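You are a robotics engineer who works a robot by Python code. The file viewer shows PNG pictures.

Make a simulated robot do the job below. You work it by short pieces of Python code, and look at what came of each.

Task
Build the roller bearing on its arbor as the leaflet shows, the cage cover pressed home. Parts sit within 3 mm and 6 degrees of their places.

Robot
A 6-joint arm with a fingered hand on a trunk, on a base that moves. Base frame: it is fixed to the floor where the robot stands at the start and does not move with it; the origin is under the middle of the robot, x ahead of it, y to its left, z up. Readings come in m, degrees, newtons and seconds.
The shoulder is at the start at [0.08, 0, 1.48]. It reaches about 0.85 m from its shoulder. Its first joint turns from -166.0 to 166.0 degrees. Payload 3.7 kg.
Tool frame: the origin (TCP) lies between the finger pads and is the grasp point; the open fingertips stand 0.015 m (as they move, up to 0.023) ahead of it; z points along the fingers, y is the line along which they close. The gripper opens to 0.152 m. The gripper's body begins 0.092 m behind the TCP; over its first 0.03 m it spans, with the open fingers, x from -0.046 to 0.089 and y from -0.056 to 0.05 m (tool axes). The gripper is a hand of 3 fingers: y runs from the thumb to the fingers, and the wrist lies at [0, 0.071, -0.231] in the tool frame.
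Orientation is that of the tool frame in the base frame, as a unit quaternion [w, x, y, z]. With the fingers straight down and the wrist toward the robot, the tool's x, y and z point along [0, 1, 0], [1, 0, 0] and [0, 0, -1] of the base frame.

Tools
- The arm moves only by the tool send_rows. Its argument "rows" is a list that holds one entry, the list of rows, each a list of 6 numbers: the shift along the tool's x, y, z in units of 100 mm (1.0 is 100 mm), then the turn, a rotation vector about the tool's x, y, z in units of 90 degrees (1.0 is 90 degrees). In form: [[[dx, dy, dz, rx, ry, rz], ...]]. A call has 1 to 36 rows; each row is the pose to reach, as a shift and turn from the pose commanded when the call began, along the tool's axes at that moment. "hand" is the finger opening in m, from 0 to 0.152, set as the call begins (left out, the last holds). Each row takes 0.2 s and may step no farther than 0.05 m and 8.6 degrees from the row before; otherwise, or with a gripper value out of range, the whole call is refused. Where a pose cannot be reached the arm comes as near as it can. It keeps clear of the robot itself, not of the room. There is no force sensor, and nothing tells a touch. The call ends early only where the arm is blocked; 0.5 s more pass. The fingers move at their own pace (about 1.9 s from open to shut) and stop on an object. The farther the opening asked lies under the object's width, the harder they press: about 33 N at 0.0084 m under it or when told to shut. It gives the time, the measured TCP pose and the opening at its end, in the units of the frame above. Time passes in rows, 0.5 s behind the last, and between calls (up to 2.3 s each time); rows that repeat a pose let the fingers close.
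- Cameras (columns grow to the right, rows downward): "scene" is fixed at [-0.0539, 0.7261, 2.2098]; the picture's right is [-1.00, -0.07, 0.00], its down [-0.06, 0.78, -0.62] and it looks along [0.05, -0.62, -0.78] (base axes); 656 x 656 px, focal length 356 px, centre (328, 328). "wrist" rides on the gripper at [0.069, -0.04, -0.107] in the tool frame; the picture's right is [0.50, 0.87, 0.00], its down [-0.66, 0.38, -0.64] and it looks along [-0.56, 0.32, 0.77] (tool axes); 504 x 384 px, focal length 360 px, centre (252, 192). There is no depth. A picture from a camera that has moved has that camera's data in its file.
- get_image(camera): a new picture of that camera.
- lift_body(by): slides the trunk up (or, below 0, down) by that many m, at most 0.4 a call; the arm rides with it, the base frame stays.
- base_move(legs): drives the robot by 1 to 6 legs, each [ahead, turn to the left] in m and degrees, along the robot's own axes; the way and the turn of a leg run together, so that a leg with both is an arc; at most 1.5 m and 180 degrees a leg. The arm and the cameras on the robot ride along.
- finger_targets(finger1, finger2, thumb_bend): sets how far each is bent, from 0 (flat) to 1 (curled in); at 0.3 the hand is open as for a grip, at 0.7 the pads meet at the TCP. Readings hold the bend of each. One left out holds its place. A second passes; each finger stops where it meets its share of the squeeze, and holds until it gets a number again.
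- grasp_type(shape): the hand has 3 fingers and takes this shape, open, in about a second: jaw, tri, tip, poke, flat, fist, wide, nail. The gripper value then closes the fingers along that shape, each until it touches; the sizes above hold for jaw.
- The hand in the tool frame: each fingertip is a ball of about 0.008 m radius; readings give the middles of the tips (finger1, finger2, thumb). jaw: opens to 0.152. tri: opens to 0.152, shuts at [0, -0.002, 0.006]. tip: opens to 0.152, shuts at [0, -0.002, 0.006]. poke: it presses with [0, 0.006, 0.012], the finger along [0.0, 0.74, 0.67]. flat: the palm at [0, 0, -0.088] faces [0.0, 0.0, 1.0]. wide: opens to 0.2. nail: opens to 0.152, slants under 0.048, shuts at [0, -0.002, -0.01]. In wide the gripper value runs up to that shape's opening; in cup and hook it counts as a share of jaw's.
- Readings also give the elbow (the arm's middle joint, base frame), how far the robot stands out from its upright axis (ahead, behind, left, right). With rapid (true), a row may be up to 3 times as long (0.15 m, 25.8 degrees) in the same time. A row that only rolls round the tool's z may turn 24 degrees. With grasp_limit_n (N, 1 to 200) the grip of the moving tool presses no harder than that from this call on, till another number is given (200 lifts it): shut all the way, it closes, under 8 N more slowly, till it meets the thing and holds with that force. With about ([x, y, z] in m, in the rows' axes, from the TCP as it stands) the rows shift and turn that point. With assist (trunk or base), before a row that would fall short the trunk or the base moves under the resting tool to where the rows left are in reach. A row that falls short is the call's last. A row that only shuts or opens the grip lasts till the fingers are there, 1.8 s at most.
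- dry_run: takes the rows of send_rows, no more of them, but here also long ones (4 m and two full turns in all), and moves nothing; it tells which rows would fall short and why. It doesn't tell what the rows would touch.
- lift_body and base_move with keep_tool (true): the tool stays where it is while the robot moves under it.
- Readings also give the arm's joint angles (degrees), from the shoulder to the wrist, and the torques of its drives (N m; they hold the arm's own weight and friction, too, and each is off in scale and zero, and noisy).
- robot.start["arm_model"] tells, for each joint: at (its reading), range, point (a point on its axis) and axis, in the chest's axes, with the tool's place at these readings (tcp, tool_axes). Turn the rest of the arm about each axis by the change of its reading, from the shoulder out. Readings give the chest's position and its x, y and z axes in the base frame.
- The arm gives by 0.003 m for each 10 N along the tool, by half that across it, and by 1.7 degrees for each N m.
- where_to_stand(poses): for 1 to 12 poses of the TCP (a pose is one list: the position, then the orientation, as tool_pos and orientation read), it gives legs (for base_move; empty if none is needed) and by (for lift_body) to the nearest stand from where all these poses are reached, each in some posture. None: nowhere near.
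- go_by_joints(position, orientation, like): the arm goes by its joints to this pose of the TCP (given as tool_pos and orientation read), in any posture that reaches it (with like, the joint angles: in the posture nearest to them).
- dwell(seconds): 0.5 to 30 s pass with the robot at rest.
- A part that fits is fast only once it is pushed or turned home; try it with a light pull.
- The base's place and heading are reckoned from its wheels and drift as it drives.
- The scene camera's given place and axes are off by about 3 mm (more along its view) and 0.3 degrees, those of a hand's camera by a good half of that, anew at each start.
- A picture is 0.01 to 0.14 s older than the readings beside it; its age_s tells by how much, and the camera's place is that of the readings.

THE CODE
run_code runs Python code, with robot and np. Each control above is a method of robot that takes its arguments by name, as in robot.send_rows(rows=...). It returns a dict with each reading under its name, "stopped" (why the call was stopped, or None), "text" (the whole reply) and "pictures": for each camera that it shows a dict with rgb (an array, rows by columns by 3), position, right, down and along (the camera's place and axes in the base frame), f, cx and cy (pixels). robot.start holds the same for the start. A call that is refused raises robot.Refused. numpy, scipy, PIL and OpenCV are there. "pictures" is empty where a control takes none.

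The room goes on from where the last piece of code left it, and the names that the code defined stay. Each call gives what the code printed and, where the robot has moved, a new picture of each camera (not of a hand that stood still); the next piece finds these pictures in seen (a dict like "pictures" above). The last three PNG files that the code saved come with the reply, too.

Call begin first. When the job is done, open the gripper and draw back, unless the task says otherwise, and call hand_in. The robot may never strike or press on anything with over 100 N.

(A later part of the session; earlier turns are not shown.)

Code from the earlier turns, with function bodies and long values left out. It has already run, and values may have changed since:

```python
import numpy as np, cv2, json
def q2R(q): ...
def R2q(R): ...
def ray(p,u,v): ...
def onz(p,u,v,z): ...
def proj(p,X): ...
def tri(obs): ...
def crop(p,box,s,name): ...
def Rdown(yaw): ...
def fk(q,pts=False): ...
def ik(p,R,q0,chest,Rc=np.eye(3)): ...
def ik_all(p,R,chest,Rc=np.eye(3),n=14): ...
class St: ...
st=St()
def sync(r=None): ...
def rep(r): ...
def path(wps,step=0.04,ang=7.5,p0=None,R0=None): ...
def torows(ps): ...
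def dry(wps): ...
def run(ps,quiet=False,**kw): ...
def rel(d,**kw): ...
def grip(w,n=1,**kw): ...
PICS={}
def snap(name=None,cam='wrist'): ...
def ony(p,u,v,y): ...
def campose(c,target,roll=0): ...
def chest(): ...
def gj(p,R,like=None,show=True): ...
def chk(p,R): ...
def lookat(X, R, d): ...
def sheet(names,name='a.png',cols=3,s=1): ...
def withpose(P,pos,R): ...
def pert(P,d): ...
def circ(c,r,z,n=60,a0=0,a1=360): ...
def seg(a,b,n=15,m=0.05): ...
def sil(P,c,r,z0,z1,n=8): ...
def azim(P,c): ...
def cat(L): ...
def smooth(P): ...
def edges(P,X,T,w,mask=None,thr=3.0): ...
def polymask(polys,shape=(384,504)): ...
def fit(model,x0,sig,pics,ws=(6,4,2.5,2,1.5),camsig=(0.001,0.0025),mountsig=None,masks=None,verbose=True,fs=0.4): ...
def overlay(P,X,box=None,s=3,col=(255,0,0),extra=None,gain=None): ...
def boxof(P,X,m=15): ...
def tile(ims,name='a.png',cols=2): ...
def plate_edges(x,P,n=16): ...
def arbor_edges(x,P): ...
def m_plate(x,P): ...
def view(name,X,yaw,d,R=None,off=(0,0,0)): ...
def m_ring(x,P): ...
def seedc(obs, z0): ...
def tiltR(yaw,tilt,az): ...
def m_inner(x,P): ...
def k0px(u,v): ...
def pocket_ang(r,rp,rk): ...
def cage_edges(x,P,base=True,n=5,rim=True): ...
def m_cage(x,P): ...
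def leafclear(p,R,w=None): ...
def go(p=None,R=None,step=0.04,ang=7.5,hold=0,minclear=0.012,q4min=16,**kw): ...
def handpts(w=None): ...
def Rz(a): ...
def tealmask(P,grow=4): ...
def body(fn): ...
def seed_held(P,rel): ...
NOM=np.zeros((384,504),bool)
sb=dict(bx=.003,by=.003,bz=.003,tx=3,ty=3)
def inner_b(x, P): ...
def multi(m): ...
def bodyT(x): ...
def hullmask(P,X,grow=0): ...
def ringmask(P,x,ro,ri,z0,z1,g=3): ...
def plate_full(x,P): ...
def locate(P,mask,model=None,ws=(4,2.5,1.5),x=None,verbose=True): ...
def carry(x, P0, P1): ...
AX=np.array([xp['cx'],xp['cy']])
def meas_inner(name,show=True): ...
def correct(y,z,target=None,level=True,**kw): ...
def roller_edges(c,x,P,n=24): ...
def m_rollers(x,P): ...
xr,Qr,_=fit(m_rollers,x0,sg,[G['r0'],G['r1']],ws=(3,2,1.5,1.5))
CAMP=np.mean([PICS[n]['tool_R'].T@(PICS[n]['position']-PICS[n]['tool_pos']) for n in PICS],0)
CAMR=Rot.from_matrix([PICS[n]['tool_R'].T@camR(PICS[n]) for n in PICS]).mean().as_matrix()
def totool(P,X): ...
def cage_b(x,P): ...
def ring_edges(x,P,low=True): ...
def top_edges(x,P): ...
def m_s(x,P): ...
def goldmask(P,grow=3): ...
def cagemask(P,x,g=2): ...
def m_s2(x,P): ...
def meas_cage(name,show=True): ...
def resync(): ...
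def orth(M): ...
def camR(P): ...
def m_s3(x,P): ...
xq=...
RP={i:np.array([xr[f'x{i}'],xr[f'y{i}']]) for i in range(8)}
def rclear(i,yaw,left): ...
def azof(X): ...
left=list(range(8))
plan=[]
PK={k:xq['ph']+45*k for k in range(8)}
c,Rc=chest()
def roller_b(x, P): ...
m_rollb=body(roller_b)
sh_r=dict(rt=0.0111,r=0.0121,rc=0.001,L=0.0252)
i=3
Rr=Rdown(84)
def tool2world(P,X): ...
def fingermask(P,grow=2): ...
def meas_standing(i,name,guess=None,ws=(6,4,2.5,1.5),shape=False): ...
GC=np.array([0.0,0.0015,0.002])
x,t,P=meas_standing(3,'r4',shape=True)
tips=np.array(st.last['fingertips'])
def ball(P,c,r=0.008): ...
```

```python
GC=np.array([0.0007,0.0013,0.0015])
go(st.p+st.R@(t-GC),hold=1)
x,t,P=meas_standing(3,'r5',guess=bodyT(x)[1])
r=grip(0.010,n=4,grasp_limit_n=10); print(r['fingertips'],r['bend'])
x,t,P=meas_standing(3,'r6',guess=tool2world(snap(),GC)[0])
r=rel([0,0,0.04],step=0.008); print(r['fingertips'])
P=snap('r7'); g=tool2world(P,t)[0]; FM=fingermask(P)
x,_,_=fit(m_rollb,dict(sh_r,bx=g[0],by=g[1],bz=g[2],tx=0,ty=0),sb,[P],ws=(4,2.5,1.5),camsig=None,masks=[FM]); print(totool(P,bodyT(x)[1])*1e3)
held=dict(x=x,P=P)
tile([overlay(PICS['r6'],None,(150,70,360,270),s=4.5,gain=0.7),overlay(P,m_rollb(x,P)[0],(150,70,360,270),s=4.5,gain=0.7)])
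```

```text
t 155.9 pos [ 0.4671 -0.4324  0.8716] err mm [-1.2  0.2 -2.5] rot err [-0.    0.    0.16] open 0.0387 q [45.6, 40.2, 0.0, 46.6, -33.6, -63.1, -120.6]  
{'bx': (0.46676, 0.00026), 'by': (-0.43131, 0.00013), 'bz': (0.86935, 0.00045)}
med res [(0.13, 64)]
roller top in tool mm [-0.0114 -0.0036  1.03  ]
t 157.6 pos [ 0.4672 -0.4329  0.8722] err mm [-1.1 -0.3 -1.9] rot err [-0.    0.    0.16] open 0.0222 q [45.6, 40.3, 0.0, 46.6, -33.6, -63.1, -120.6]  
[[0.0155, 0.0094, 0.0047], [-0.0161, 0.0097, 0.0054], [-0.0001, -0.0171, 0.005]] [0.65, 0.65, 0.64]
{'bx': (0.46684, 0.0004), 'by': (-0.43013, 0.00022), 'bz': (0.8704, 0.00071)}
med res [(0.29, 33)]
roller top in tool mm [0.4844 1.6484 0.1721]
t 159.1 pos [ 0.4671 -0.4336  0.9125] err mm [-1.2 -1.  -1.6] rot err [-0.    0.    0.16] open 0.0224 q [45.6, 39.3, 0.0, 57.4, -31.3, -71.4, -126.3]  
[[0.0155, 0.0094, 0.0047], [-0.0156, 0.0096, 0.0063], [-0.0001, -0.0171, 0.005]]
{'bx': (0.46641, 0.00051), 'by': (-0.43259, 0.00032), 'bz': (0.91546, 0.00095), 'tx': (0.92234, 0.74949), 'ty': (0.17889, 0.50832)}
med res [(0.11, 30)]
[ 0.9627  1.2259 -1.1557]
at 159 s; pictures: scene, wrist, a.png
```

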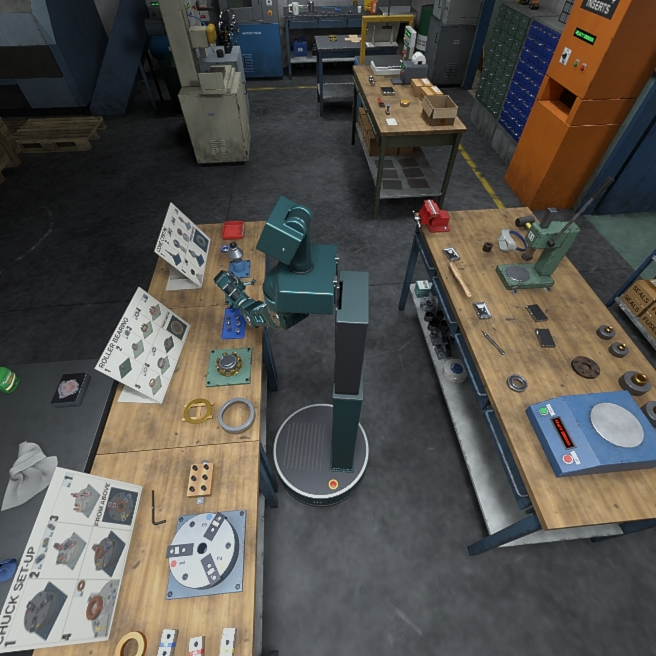

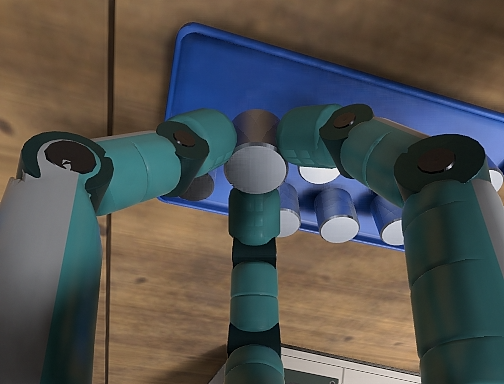

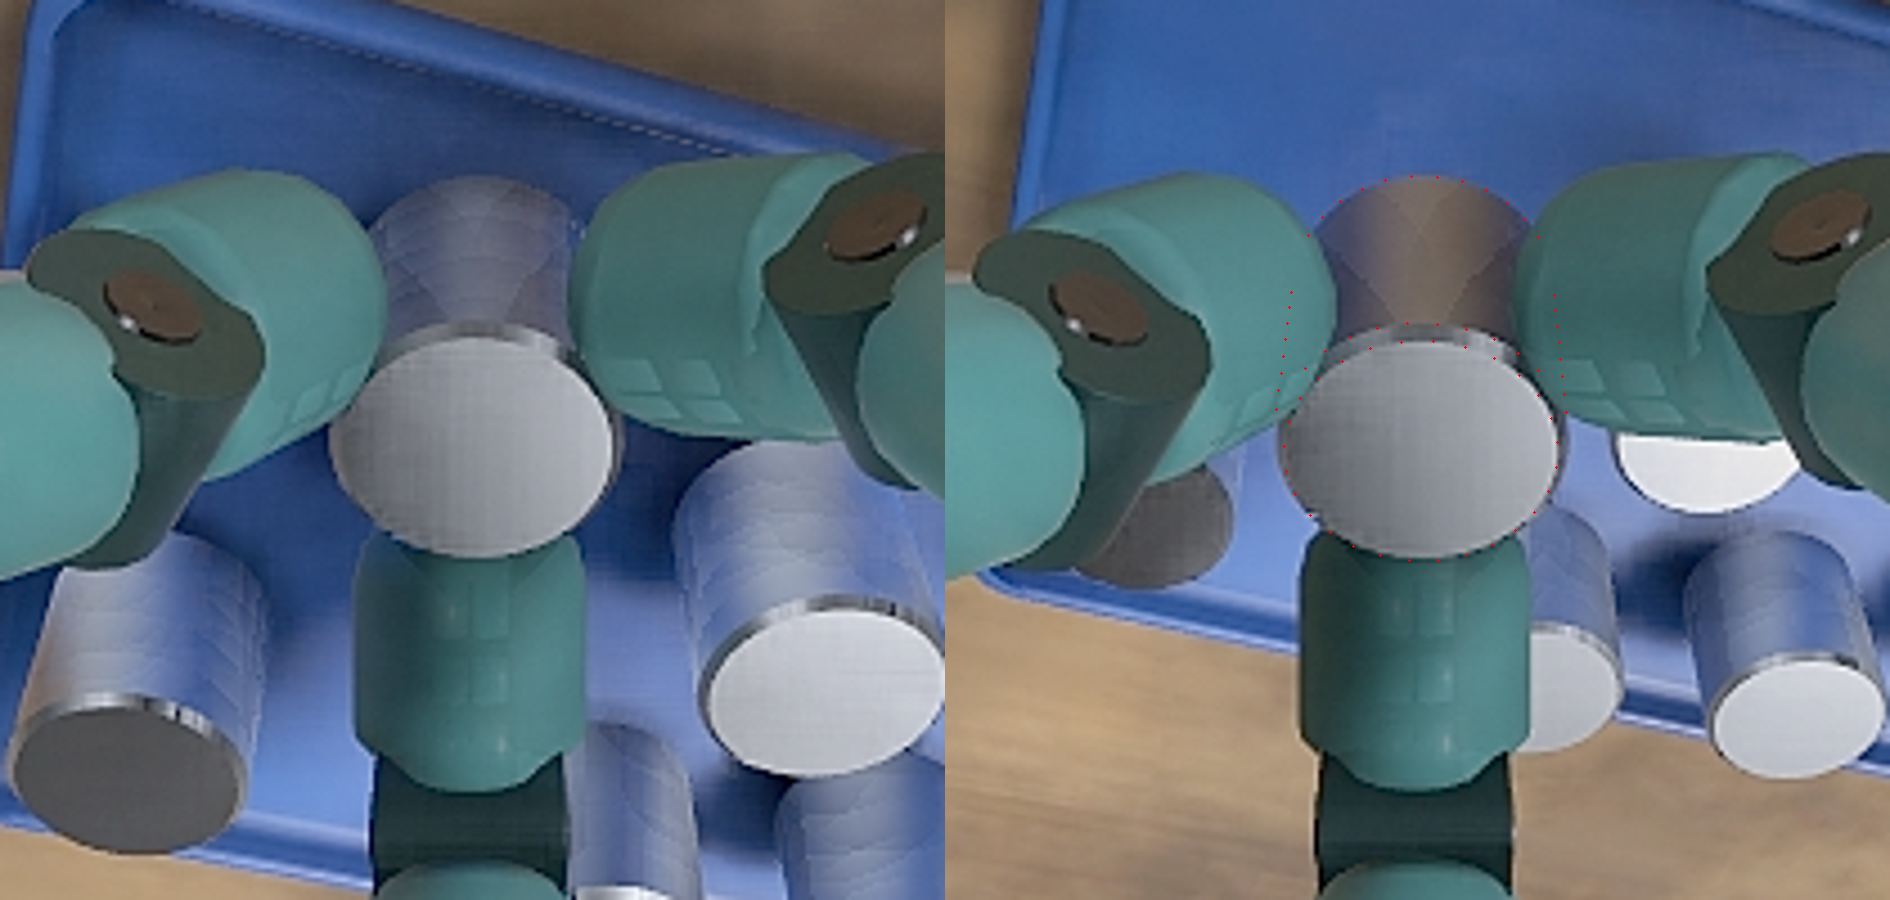

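```python
def roll_held(P,ztool,prev=None):
    g=tool2world(P,[GC[0],GC[1],ztool])[0]; M=fingermask(P,1)
    x0=dict(sh_r,bx=g[0],by=g[1],bz=g[2],tx=0,ty=0)
    if prev is not None:
        x0=carry(prev['x'],prev['P'],P); t=totool(P,bodyT(x0)[1]); 
    x,_,_=fit(m_rollb,x0,dict(bx=.002,by=.002,bz=.0003,tx=3,ty=3),[P],ws=(4,2.5,1.5),camsig=None,masks=[M],verbose=False)
    return x
def rollmask(P,x,g=3):
    Rb,t=bodyT(x); return hullmask(P,np.vstack([circ((0,0),0.0121,z,24)[0] for z in(0,-0.026)])@Rb.T+t,g)
def handmask(P,grow=4):
    # fingers by geometry (they are the same hue as the plate)
    return cv2.dilate(HM.astype(np.uint8),np.ones((2*grow+1,)*2,np.uint8)).astype(bool)
HM=polymask([[(0,183),(17,175),(20,140),(45,128),(90,138),(155,130),(160,118),(195,106),(222,110),(237,130),(232,160),(195,180),(180,200),(160,195),(105,215),(98,300),(98,384),(0,384)],
 [(278,130),(292,108),(350,100),(372,106),(378,117),(420,138),(460,132),(488,150),(490,185),(504,200),(504,384),(418,384),(403,260),(405,205),(350,180),(335,168),(295,166),(280,152)],
 [(228,192),(280,192),(281,240),(279,330),(284,384),(224,384),(230,300)]])
PLACED=[]
def pocket(k,x=None,r=0.0509):
    x=x or xq; a=np.radians(x['ph']+45*k); return AX+[x['kx'],x['ky']]+r*np.array([np.cos(a),np.sin(a)])
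def meas_place(k,name,show=True):
    global xq
    P=snap(name); x=roll_held(P,held['zt'])
    M=handmask(P)|rollmask(P,x)
    xn,Q,_=fit(m_s3,xq,dict(kx=.0003,ky=.0003,ph=1.0),[P],ws=(5,3,2,1.5),masks=[M],camsig=(0.0015,0.0025),verbose=False); Q=Q[0]
    y=carry(x,P,Q); Rb,t=bodyT(y); b=t+Rb@[0,0,-0.0262]; d=b[:2]-pocket(k,xn); a=np.radians(xn['ph']+45*k); u=np.array([np.cos(a),np.sin(a)])
    print(f"  roller bottom off radial {d@u*1e3:.2f} tang {np.cross(np.r_[u,0],np.r_[d,0])[2]*1e3:.2f} z {b[2]:.4f} tilt {y['tx']:.1f} {y['ty']:.1f} | cage {xn['kx']*1e3:.2f} {xn['ky']*1e3:.2f} ph {xn['ph']:.2f} | in tool",np.round(totool(P,bodyT(x)[1])*1e3,1),'cam',np.round((Q['position']-P['position'])*1e3,1))
    xq=xn
    if show: tile([overlay(Q,m_s3(xq,Q)[0],s=2.5,gain=0.7,extra=[(m_rollb(y,Q)[0],(0,255,0)),(circ(pocket(k),0.0125,0.8857,40)[0],(255,255,0))])])
    return y,b
def corr_place(k,y,b,z,level=True,**kw):
    Rb,t=bodyT(y); M=Rb.T if level else np.eye(3)
    return go(np.r_[pocket(k),z]+M@(st.p-b),M@st.R,**kw)
held=dict(zt=0.0005)
resync(); rel([0,0,0.03])
k=6; Rp=Rdown(99)
go(np.r_[pocket(k),0.94],Rp,step=0.035)
go(np.r_[pocket(k),0.925],step=0.01,hold=1)
y,b=meas_place(k,'p0')
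```

```text
t 159.9 pos [ 0.4675 -0.4337  0.9432] err mm [ 0.4 -0.1  0.7] rot err [-0.11  0.01  0.16] open 0.0224 q [45.7, 39.6, 0.0, 63.4, -30.4, -76.7, -129.7]  
t 162.1 pos [ 0.4568 -0.1628  0.9363] err mm [-0.4  0.4 -3.7] rot err [ 0.13 -0.22  0.06] open 0.0222 q [16.0, 10.4, 0.0, 111.4, -36.0, -99.7, -128.4]  
t 163.2 pos [ 0.4575 -0.1618  0.9235] err mm [ 0.3  1.4 -1.5] rot err [ 0.13 -0.22  0.06] open 0.0218 q [15.9, 9.5, 0.0, 109.3, -35.7, -97.5, -126.6]  
  roller bottom off radial -2.69 tang -0.06 z 0.8960 tilt 0.0 -0.9 | cage -0.57 -0.20 ph 9.36 | in tool [0.3 1.8 0.4] cam [ 0.1 -1.6 -1.4]
at 163 s; pictures: scene, wrist, a.png
```

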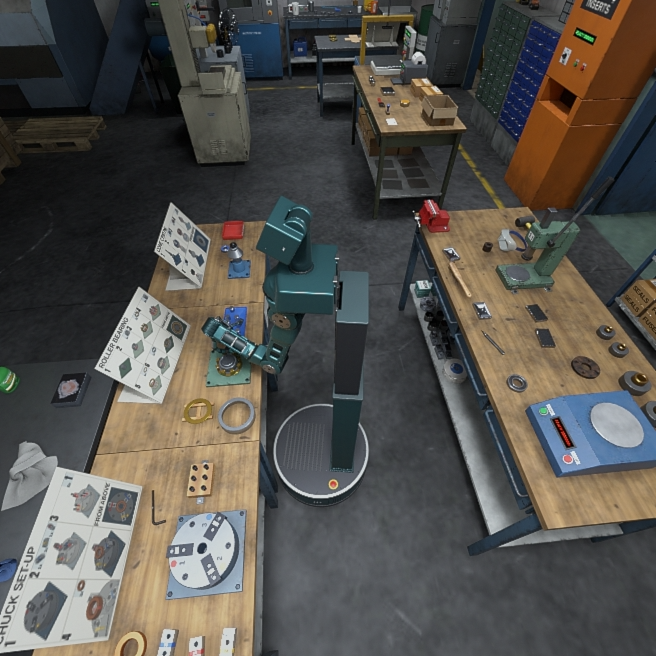

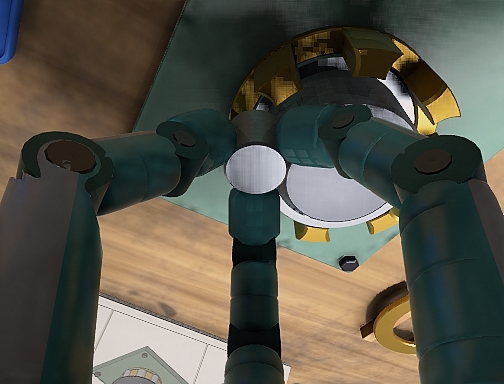

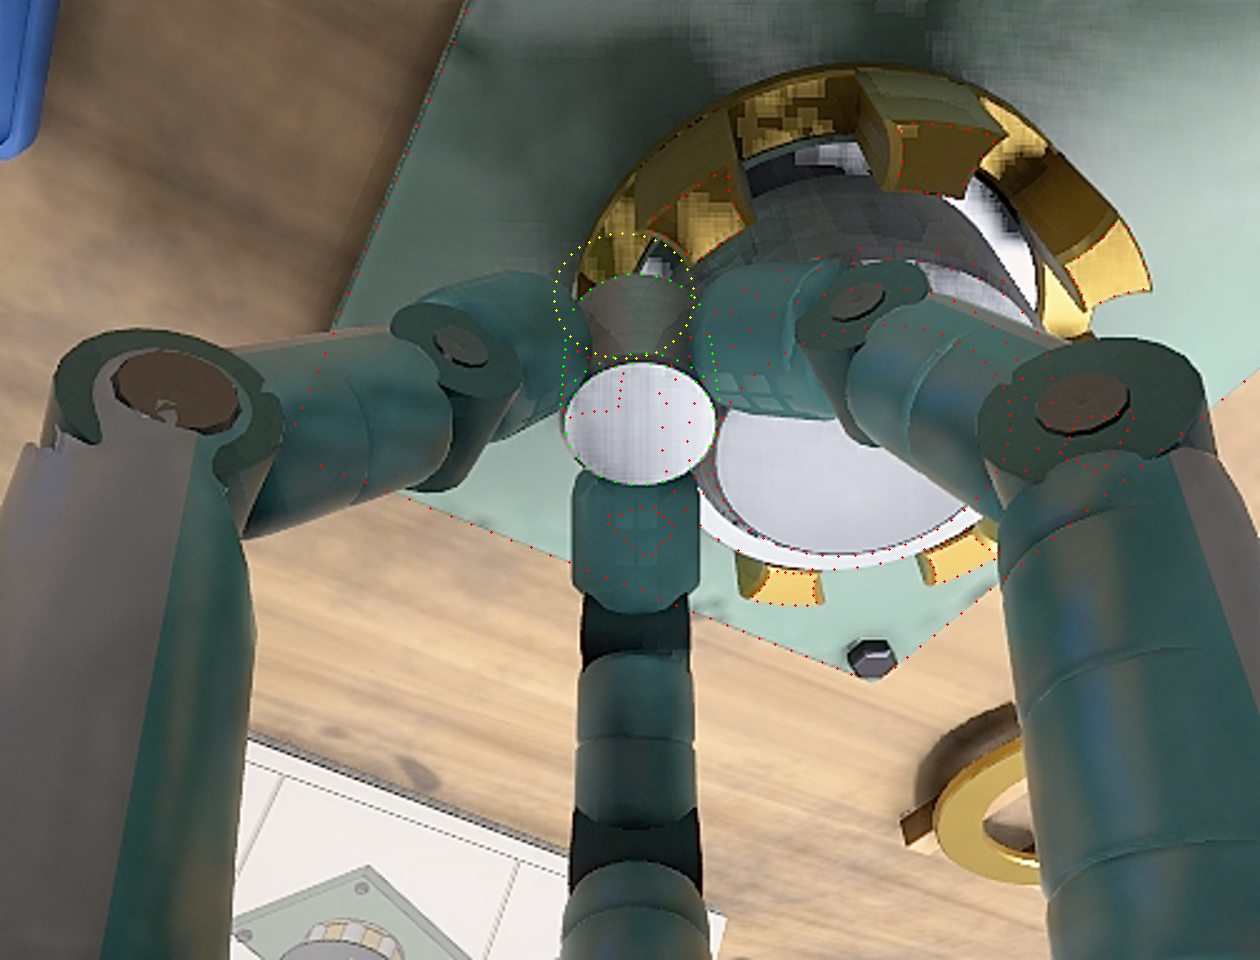

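```python
corr_place(k,y,b,0.8955,hold=1); y,b=meas_place(k,'p1',False)
corr_place(k,y,b,0.888,level=False,step=0.003,hold=1); y,b=meas_place(k,'p2',False)
r=corr_place(k,y,b,0.8815,level=False,step=0.002,hold=1); print(r['joint torques'],r['fingertips']); y,b=meas_place(k,'p3')
```

```text
t 164.1 pos [ 0.4588 -0.1634  0.9241] err mm [ 0.6  2.5 -0.3] rot err [ 0.18 -0.23  0.06] open 0.0222 q [16.1, 10.4, 0.0, 108.2, -36.0, -97.8, -127.3]  
  roller bottom off radial -0.19 tang 0.20 z 0.8957 tilt -0.0 0.4 | cage -0.63 0.07 ph 9.48 | in tool [0.3 1.7 0.4] cam [-0.6 -0.7 -1.9]
t 165.4 pos [ 0.4584 -0.1644  0.9163] err mm [ 0.4  1.7 -0.5] rot err [ 0.29 -0.22  0.06] open 0.0223 q [16.1, 10.1, 0.0, 106.9, -35.9, -96.5, -126.3]  
  roller bottom off radial 0.44 tang 0.92 z 0.8885 tilt 0.0 0.0 | cage -0.65 0.02 ph 9.45 | in tool [0.2 1.8 0.4] cam [ 0.7 -0.2 -1.1]
t 166.9 pos [ 0.4576 -0.1647  0.91  ] err mm [0.6 1.1 0.2] rot err [ 0.18 -0.23  0.06] open 0.0224 q [16.2, 9.6, 0.0, 106.3, -35.8, -95.5, -125.7]  
[-0.09, 8.05, 0.0, 4.98, -0.57, 0.07, -0.22] [[0.0157, 0.009, 0.0046], [-0.0164, 0.0089, 0.0048], [-0.0001, -0.0171, 0.005]]
  roller bottom off radial -0.12 tang -0.05 z 0.8825 tilt 0.2 0.4 | cage -0.64 0.05 ph 9.41 | in tool [0.1 1.8 0.4] cam [ 0.8  0.7 -2.7]
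at 167 s; pictures: scene, wrist, a.png
```

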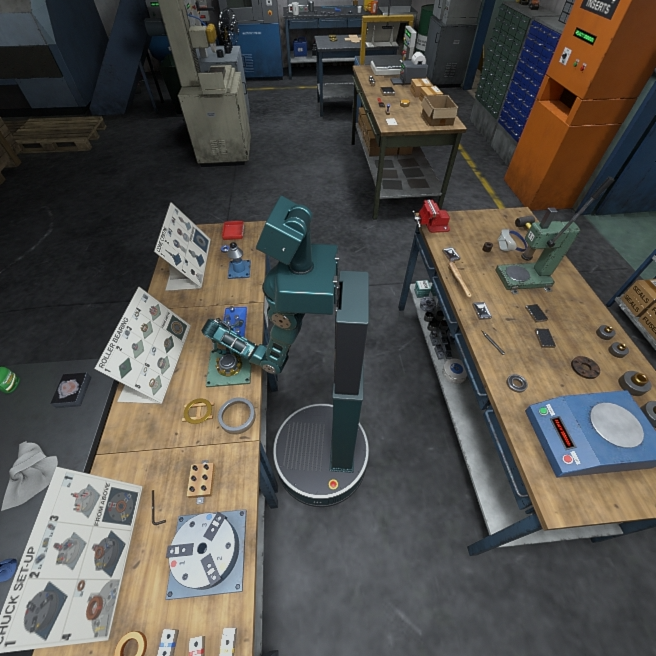

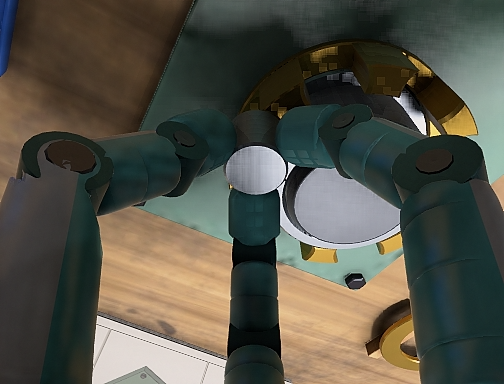

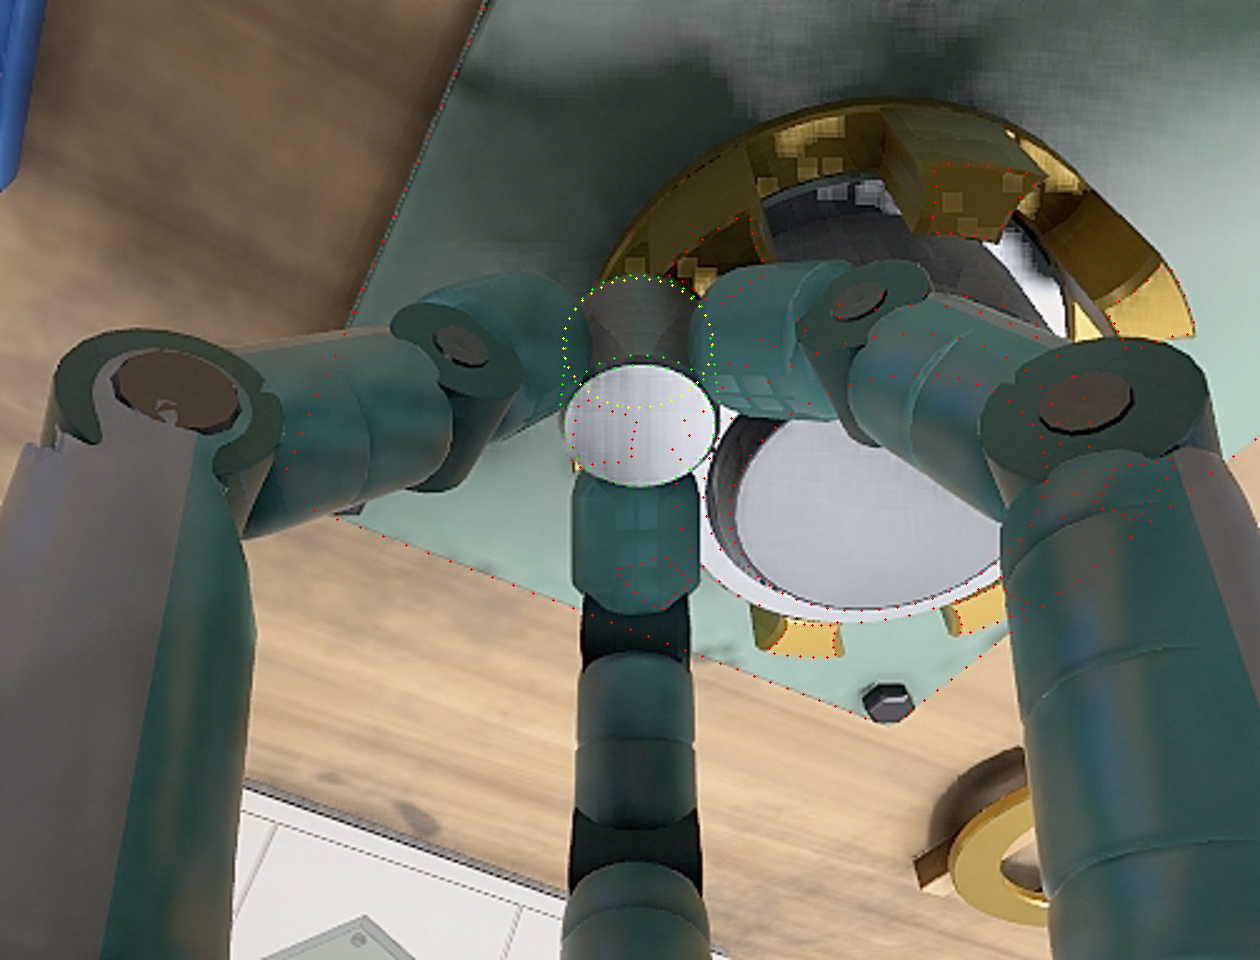

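```python
r=rel([0,0,-0.002],hold=1); print(r['joint torques'],r['fingertips']); y,b=meas_place(k,'p4',False)
r=rel([0,0,-0.002],hold=1); print(r['joint torques'],r['fingertips']); y,b=meas_place(k,'p5',False)
r=grip(0.033,n=3); snap('p6')
rel([0,0,0.035],step=0.012); snap('p7')
sheet(['p6','p7'],cols=2,s=1.8)
```

```text
t 167.8 pos [ 0.458  -0.1659  0.9067] err mm [ 1.  -0.1 -1.1] rot err [ 0.29 -0.22  0.06] open 0.0225 q [16.4, 9.6, 0.0, 105.7, -35.7, -95.0, -125.5]  
[-0.79, 8.19, -0.08, 5.09, -0.83, 0.03, -0.24] [[0.0158, 0.0089, 0.0048], [-0.0164, 0.0089, 0.0048], [-0.0001, -0.0171, 0.005]]
  roller bottom off radial 0.43 tang 0.75 z 0.8796 tilt 1.2 0.3 | cage -0.50 -0.09 ph 9.41 | in tool [0.1 2.1 0.4] cam [ 0.2  0.4 -1.5]
t 168.7 pos [ 0.4583 -0.1657  0.9057] err mm [ 1.3  0.1 -0.1] rot err [ 0.29 -0.22  0.06] open 0.0225 q [16.3, 9.5, 0.0, 105.4, -35.7, -94.8, -125.3]  
[-0.41, 8.95, -0.33, 5.28, -0.81, 0.15, -0.19] [[0.0158, 0.0089, 0.0048], [-0.0164, 0.0089, 0.0048], [-0.0001, -0.0171, 0.005]]
  roller bottom off radial 0.53 tang 1.44 z 0.8779 tilt 0.1 -1.1 | cage -0.37 -0.19 ph 9.23 | in tool [0.1 2.1 0.4] cam [-0.7 -0.9 -2. ]
t 170.1 pos [ 0.4577 -0.1644  0.906 ] err mm [0.7 1.4 0.2] rot err [ 0.18 -0.23  0.06] open 0.0328 q [16.2, 9.5, 0.0, 105.5, -35.8, -94.8, -125.2]  
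t 171.1 pos [ 0.4583 -0.1654  0.9402] err mm [ 1.3  0.4 -0.6] rot err [ 0.18 -0.23  0.06] open 0.0328 q [16.3, 11.6, 0.0, 110.6, -36.3, -100.6, -129.5]
at 171 s; pictures: scene, wrist, a.png
```

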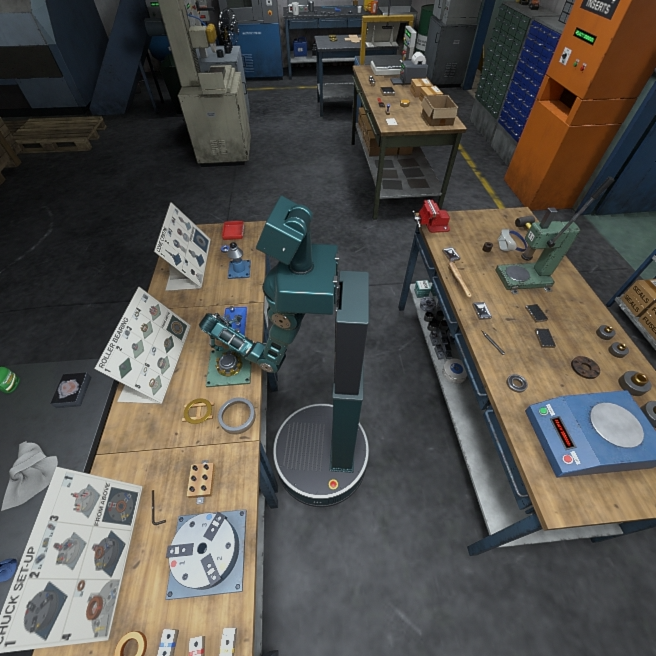

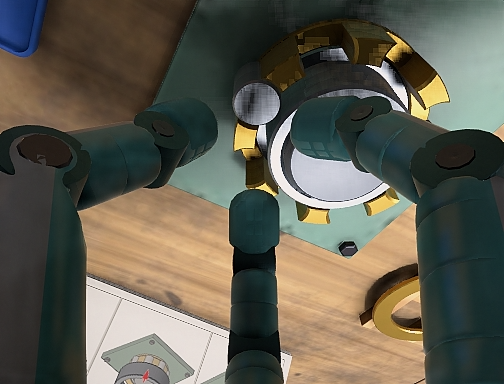

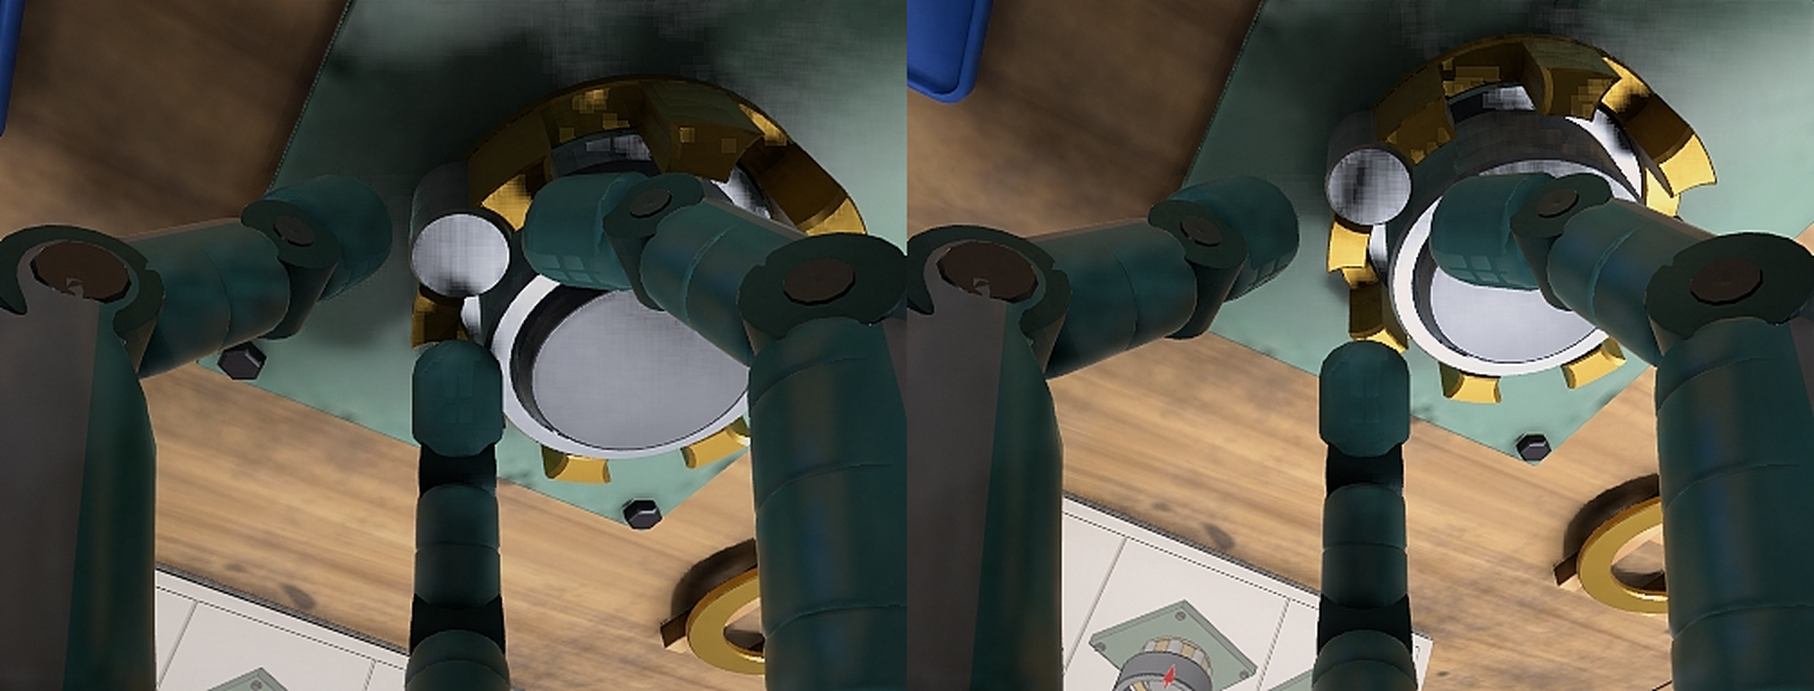

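```python
def seated(k,P,show=True):
    M=handmask(P,10); g=np.r_[pocket(k),0.886]
    xn,Q,_=fit(m_s3,xq,dict(kx=.0003,ky=.0003,ph=1.0),[P],ws=(5,3,2,1.5),masks=[M],camsig=(0.0015,0.0025),verbose=False); Q=Q[0]
    x,_,_=fit(body(lambda x,P:circ((0,0),x['rt'],0,36)),dict(sh_r,bx=g[0],by=g[1],bz=g[2],tx=0,ty=0),dict(bx=.002,by=.002,bz=.002),[Q],ws=(5,3,2,1.5),camsig=None,masks=[NOM],verbose=False)
    d=np.array([x['bx'],x['by']])-AX; print(f"seated {k}: r {np.linalg.norm(d)*1e3:.1f} ang {np.degrees(np.arctan2(d[1],d[0]))%360:.1f} (pocket {xn['ph']+45*k:.1f}) top {x['bz']:.4f}")
    return overlay(Q,circ((x['bx'],x['by']),x['rt'],x['bz'],36)[0],s=1.8,gain=0.7,extra=[(m_s3(xn,Q)[0],(0,255,0))])
seated(6,PICS['p6']);seated(6,PICS['p7']); PLACED.append(6)
GC=np.array([0.0004,0.0015,0.0012])
def reachable(ps,ch):
    c,Rc=chest(); q=np.array(st.last['joint angles'])
    for p,R in ps:
        q,e=ik(p,R,q,[c[0],c[1],ch],Rc)
        if e>2e-4 or q[3]<24 or q[5]<-112 or q[6]<-168: return False
    return True
def trunk_for(ps,here=True):
    c,_=chest()
    for d in (0,-0.02,0.02,-0.04,0.04,-0.06,0.06,-0.08,0.08,-0.1,0.1,-0.12,0.12,-0.14,0.14):
        if c[2]+d<1.479 and reachable(ps,c[2]+d): break
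    else: raise RuntimeError('no trunk height')
    if d:
        r=robot.lift_body(by=d,keep_tool=True); st.last=r; resync(); print('trunk',r['chest position'][2])
def pick(i,yaw):
    R=Rdown(yaw); resync()
    mid=np.array([0.475,-0.28,0.94]); Rm=Rdown(105); go(mid,Rm,hand=0.038,quiet=True)
    trunk_for(path([(np.r_[RP[i],0.92],R),(np.r_[RP[i],0.868],R)]))
    go(np.r_[RP[i],0.92],R,quiet=True); go(np.r_[RP[i],0.895],R,step=0.0125,hold=1,quiet=True)
    x,t,P=meas_standing(i,f'ra{i}')
    if np.linalg.norm(t[:2])>0.007 or abs(x['bz']-0.8688)>0.004: tile([overlay(P,m_rollb(x,P)[0],s=2.5)]); raise RuntimeError('roller not where expected')
    go(st.p+st.R@(t-GC)+[0,0,0.012],step=0.01,quiet=True); rel([0,0,-0.012],step=0.004,hold=1,quiet=True)
    for it in range(3):
        P0=snap(); x,t,P=meas_standing(i,f'rb{i}',guess=tool2world(P0,GC)[0])
        if np.linalg.norm((t-GC)[:2])<0.0013 and abs(t[2]-GC[2])<0.0011 or it==2: break
        go(st.p+0.8*st.R@(t-GC),hold=1,quiet=True)
    r=grip(0.010,n=4,grasp_limit_n=10,quiet=True); print('closed',r['opening'],r['fingertips'])
    held['zt']=t[2]-0.0003
    r=rel([0,0,0.024],step=0.008,quiet=True); r=go(np.r_[st.p[:2],0.94],step=0.025,quiet=True)
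    P=snap(f'rc{i}'); x=roll_held(P,held['zt']); print('held',r['opening'],np.round(totool(P,bodyT(x)[1])*1e3,1),round(x['tx'],1),round(x['ty'],1))
    tile([overlay(PICS[f'rb{i}'],None,(150,70,360,270),s=3,gain=0.7),overlay(P,m_rollb(x,P)[0],(150,70,360,270),s=3,gain=0.7)],'b.png')
    if not 0.019<r['opening']<0.026 or np.hypot(x['tx'],x['ty'])>6: raise RuntimeError('bad hold')
    del RP[i]
def place(k,yaw,zend=0.8790):
    R=Rdown(yaw); resync()
    go([0.47,-0.25,0.942],Rdown(108),quiet=True,step=0.035)
    p=np.r_[pocket(k),0.94]-R@np.r_[GC[:2],0]
    trunk_for(path([(p,R),(p-[0,0,0.04],R)]))
    go(p,R,step=0.035,quiet=True); go(p-[0,0,0.012],step=0.006,hold=1,quiet=True)
    y,b=meas_place(k,f'pa{k}',False)
    corr_place(k,y,b,0.8955,hold=1,quiet=True); y,b=meas_place(k,f'pb{k}',False)
    for it in range(2):
        if np.linalg.norm(b[:2]-pocket(k))<0.0012: break
        corr_place(k,y,b,0.8950,level=False,hold=1,quiet=True); y,b=meas_place(k,f'pb{k}',False)
    corr_place(k,y,b,0.8875,level=False,step=0.003,hold=1,quiet=True); y,b=meas_place(k,f'pc{k}',False)
    if np.linalg.norm(b[:2]-pocket(k))>0.0014:
        corr_place(k,y,b,0.8870,level=False,hold=1,quiet=True); y,b=meas_place(k,f'pc{k}',False)
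    r=corr_place(k,y,b,zend,level=False,step=0.003,hold=1,quiet=True); print(r['joint torques']); y,b=meas_place(k,f'pd{k}')
    t=totool(PICS[f'pd{k}'],bodyT(roll_held(PICS[f'pd{k}'],held['zt']))[1])
    if b[2]>zend+0.0028 or np.linalg.norm(b[:2]-pocket(k))>0.002 or np.hypot(y['tx'],y['ty'])>4 or np.linalg.norm((t-GC)[:2])>0.0025: raise RuntimeError('not in pocket')
    release(k)
def release(k):
    grip(0.033,n=3,quiet=True); rel([0,0,0.036],step=0.012,quiet=True); P=snap(f'pe{k}')
    tile([overlay(PICS[f'pd{k}'],None,s=1.8,gain=0.7),seated(k,P)]); PLACED.append(k)
del RP[3]
pick(7,93)
```

```text
seated 6: r 51.4 ang 278.8 (pocket 279.2) top 0.8856
seated 6: r 51.3 ang 278.4 (pocket 279.1) top 0.8861
trunk 1.3512
{'bx': (0.51939, 0.00029), 'by': (-0.44517, 0.00019), 'bz': (0.86926, 0.00065)}
med res [(0.19, 65)]
roller top in tool mm [ 1.4     1.3012 23.3593]
{'bx': (0.51827, 0.00024), 'by': (-0.44645, 0.00017), 'bz': (0.87107, 0.00046)}
med res [(0.13, 65)]
roller top in tool mm [0.8769 1.0533 0.6991]
closed 0.0232 [[0.0163, 0.0095, 0.0052], [-0.0151, 0.0098, 0.0049], [-0.0001, -0.0185, 0.0052]]
held 0.0221 [1.  0.9 0.4] 0.9 -0.2
at 181 s; pictures: scene, wrist, b.png
```

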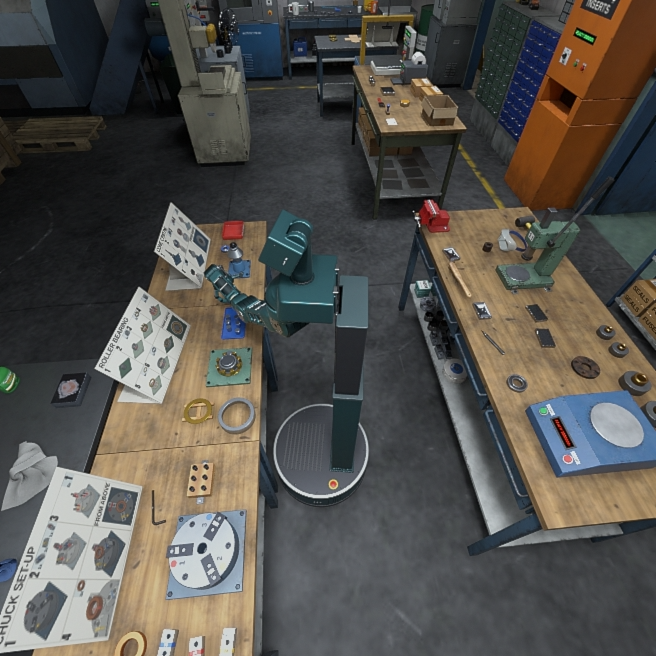

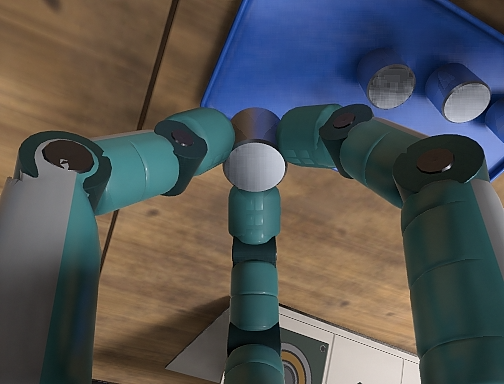

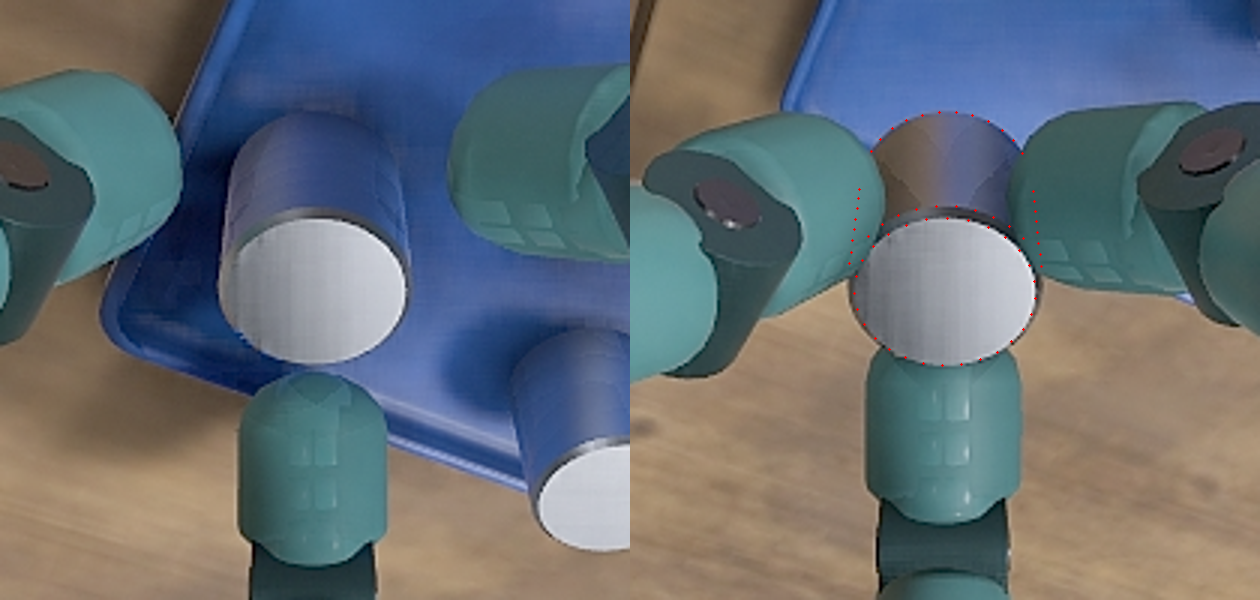

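```python
place(2,152)
```

```text
roller bottom off radial 1.25 tang -1.57 z 0.9009 tilt 1.0 1.0 | cage 0.06 -0.49 ph 8.99 | in tool [0.8 0.8 0.4] cam [ 1.2  0.2 -0.7]
  roller bottom off radial -0.26 tang 0.22 z 0.8955 tilt 0.1 -0.0 | cage 0.11 -0.73 ph 9.01 | in tool [0.8 0.7 0.4] cam [ 2.   0.7 -1.2]
  roller bottom off radial 0.35 tang -0.70 z 0.8877 tilt -0.7 -1.0 | cage 0.21 -0.71 ph 9.15 | in tool [0.7 0.9 0.4] cam [1.4 0.3 0.1]
[0.07, 5.37, -0.29, 5.82, -0.35, 0.59, -0.13]
  roller bottom off radial 0.58 tang -0.04 z 0.8784 tilt -0.4 -0.9 | cage 0.21 -0.66 ph 9.13 | in tool [0.6 0.9 0.4] cam [ 0.4  1.1 -0.6]
seated 2: r 49.0 ang 98.6 (pocket 99.0) top 0.8865
at 191 s; pictures: scene, wrist, a.png
```

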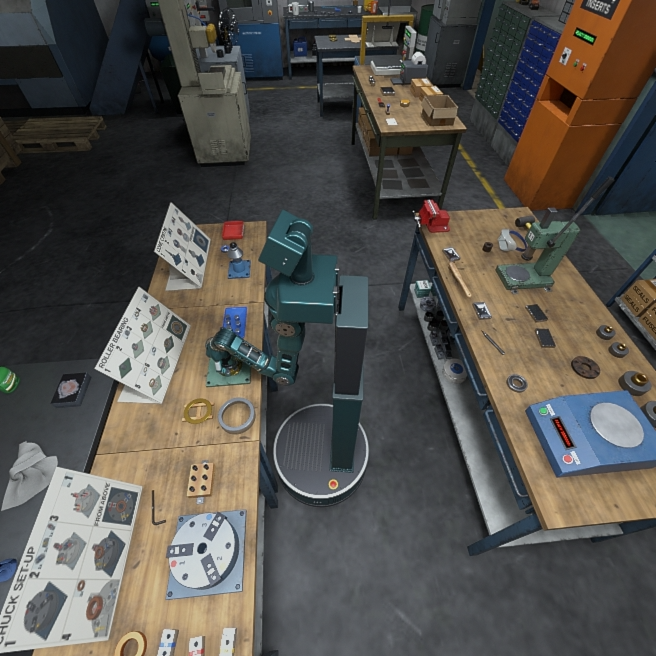

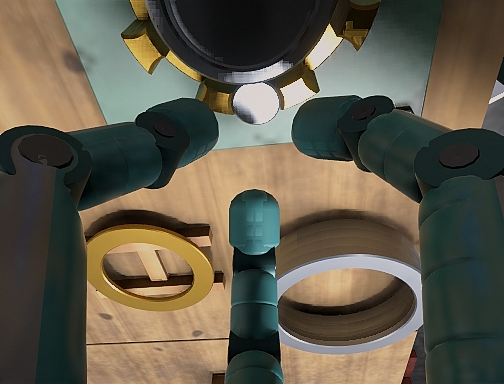

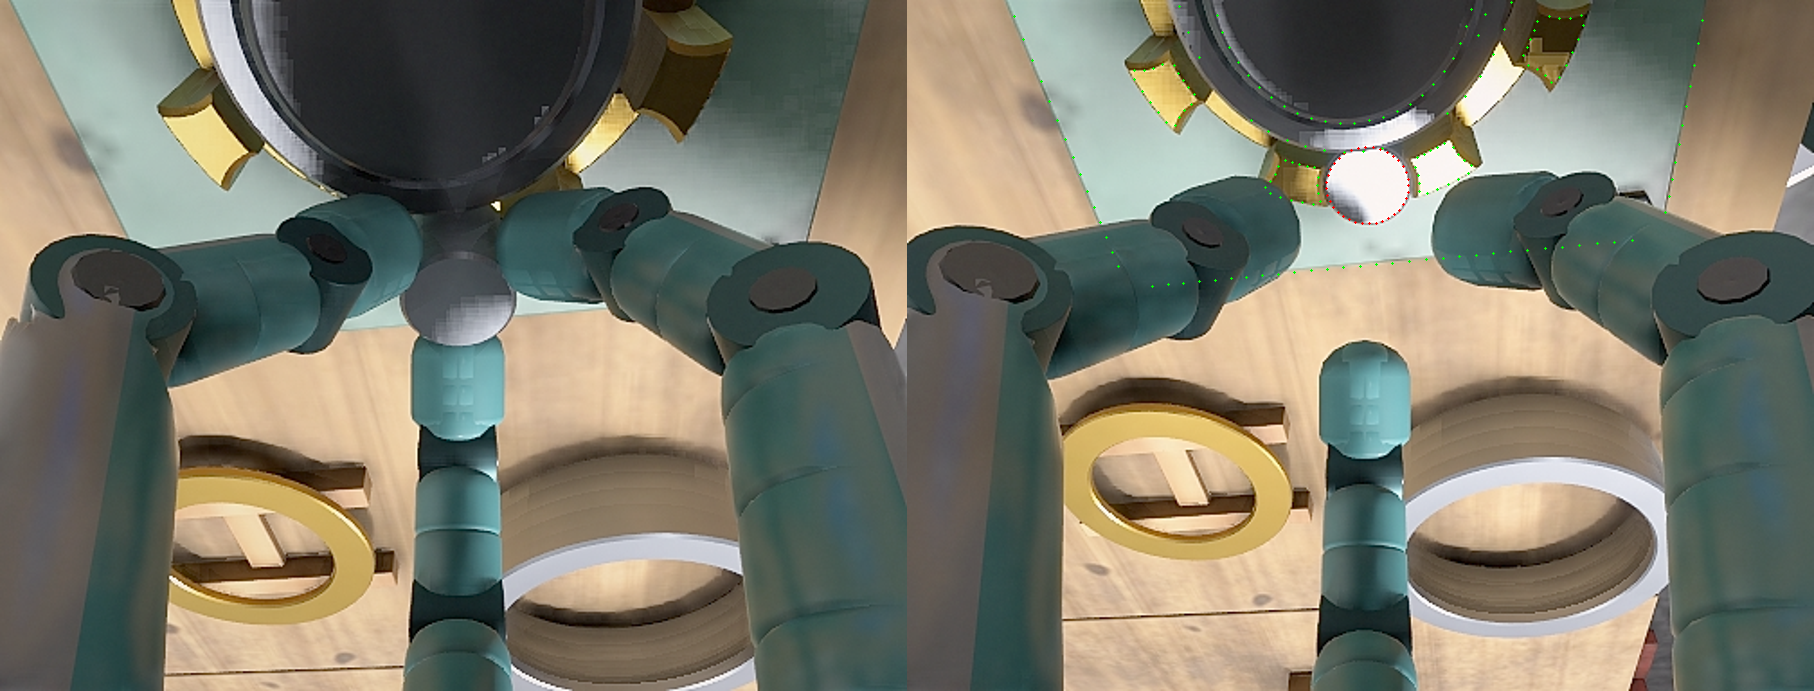

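```python
def pocket(k,x=None,r=0.0505):
    x=x or xq; a=np.radians(x['ph']+45*k); return AX+[x['kx'],x['ky']]+r*np.array([np.cos(a),np.sin(a)])
import itertools
left=list(RP); cache={}
def bestyaw(i,left):
    key=(i,frozenset(left))
    if key not in cache: cache[key]=max((min(rclear(i,azof(RP[i])+d,left),0.012)-abs(d-140)*1e-5,azof(RP[i])+d,d) for d in range(96,161,2))
    return cache[key]
best=max((sorted(bestyaw(i,o[n:])[0] for n,i in enumerate(o)),o) for o in itertools.permutations(left))
ORDER=[(i,*bestyaw(i,best[1][n:])) for n,i in enumerate(best[1])]; print(np.round(ORDER,4))
```

```text
[[  6.       0.0013  88.3731 132.    ]
 [  4.       0.0021  68.3313 108.    ]
 [  5.       0.007   80.3474 122.    ]
 [  2.       0.0118 108.9437 156.    ]
 [  1.       0.012   94.6948 140.    ]
 [  0.       0.012   98.079  140.    ]]
at 191 s; pictures: none, as the robot has not moved
```

```python
pick(6,87)
place(4,129)
```

```text
{'bx': (0.52647, 0.00026), 'by': (-0.38951, 0.00014), 'bz': (0.86995, 0.00061)}
med res [(0.11, 64)]
roller top in tool mm [ 4.6202 -3.4247 24.692 ]
{'bx': (0.52578, 0.00026), 'by': (-0.38885, 0.00015), 'bz': (0.87136, 0.00045)}
med res [(0.13, 65)]
roller top in tool mm [-0.0561  2.4985  1.3691]
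closed 0.0242 [[0.0163, 0.0091, 0.0042], [-0.0153, 0.0087, 0.005], [-0.0003, -0.0169, 0.005]]
held 0.0242 [0.4 1.8 1. ] 0.9 0.4
  roller bottom off radial -0.69 tang 0.24 z 0.9016 tilt -0.1 0.3 | cage -0.27 -0.39 ph 9.27 | in tool [0.3 1.8 1. ] cam [ 1.4 -0.9 -0.6]
  roller bottom off radial 0.03 tang 0.20 z 0.8953 tilt -0.4 -0.0 | cage -0.46 -0.29 ph 9.22 | in tool [0.3 1.8 1. ] cam [ 0.7  0.4 -0.4]
  roller bottom off radial 0.03 tang -0.87 z 0.8868 tilt -0.0 0.0 | cage -0.50 -0.27 ph 9.19 | in tool [0.2 1.8 1. ] cam [-1.   0.1  0.4]
[0.1, 5.44, -0.3, 4.9, -0.32, 0.65, -0.09]
  roller bottom off radial 0.90 tang -0.74 z 0.8796 tilt 0.6 0.7 | cage -0.54 -0.22 ph 9.18 | in tool [0.2 1.9 1. ] cam [-0.2  0.8 -0.8]
seated 4: r 52.3 ang 189.4 (pocket 189.2) top 0.8859
at 210 s; pictures: scene, wrist, b.png, a.png
```

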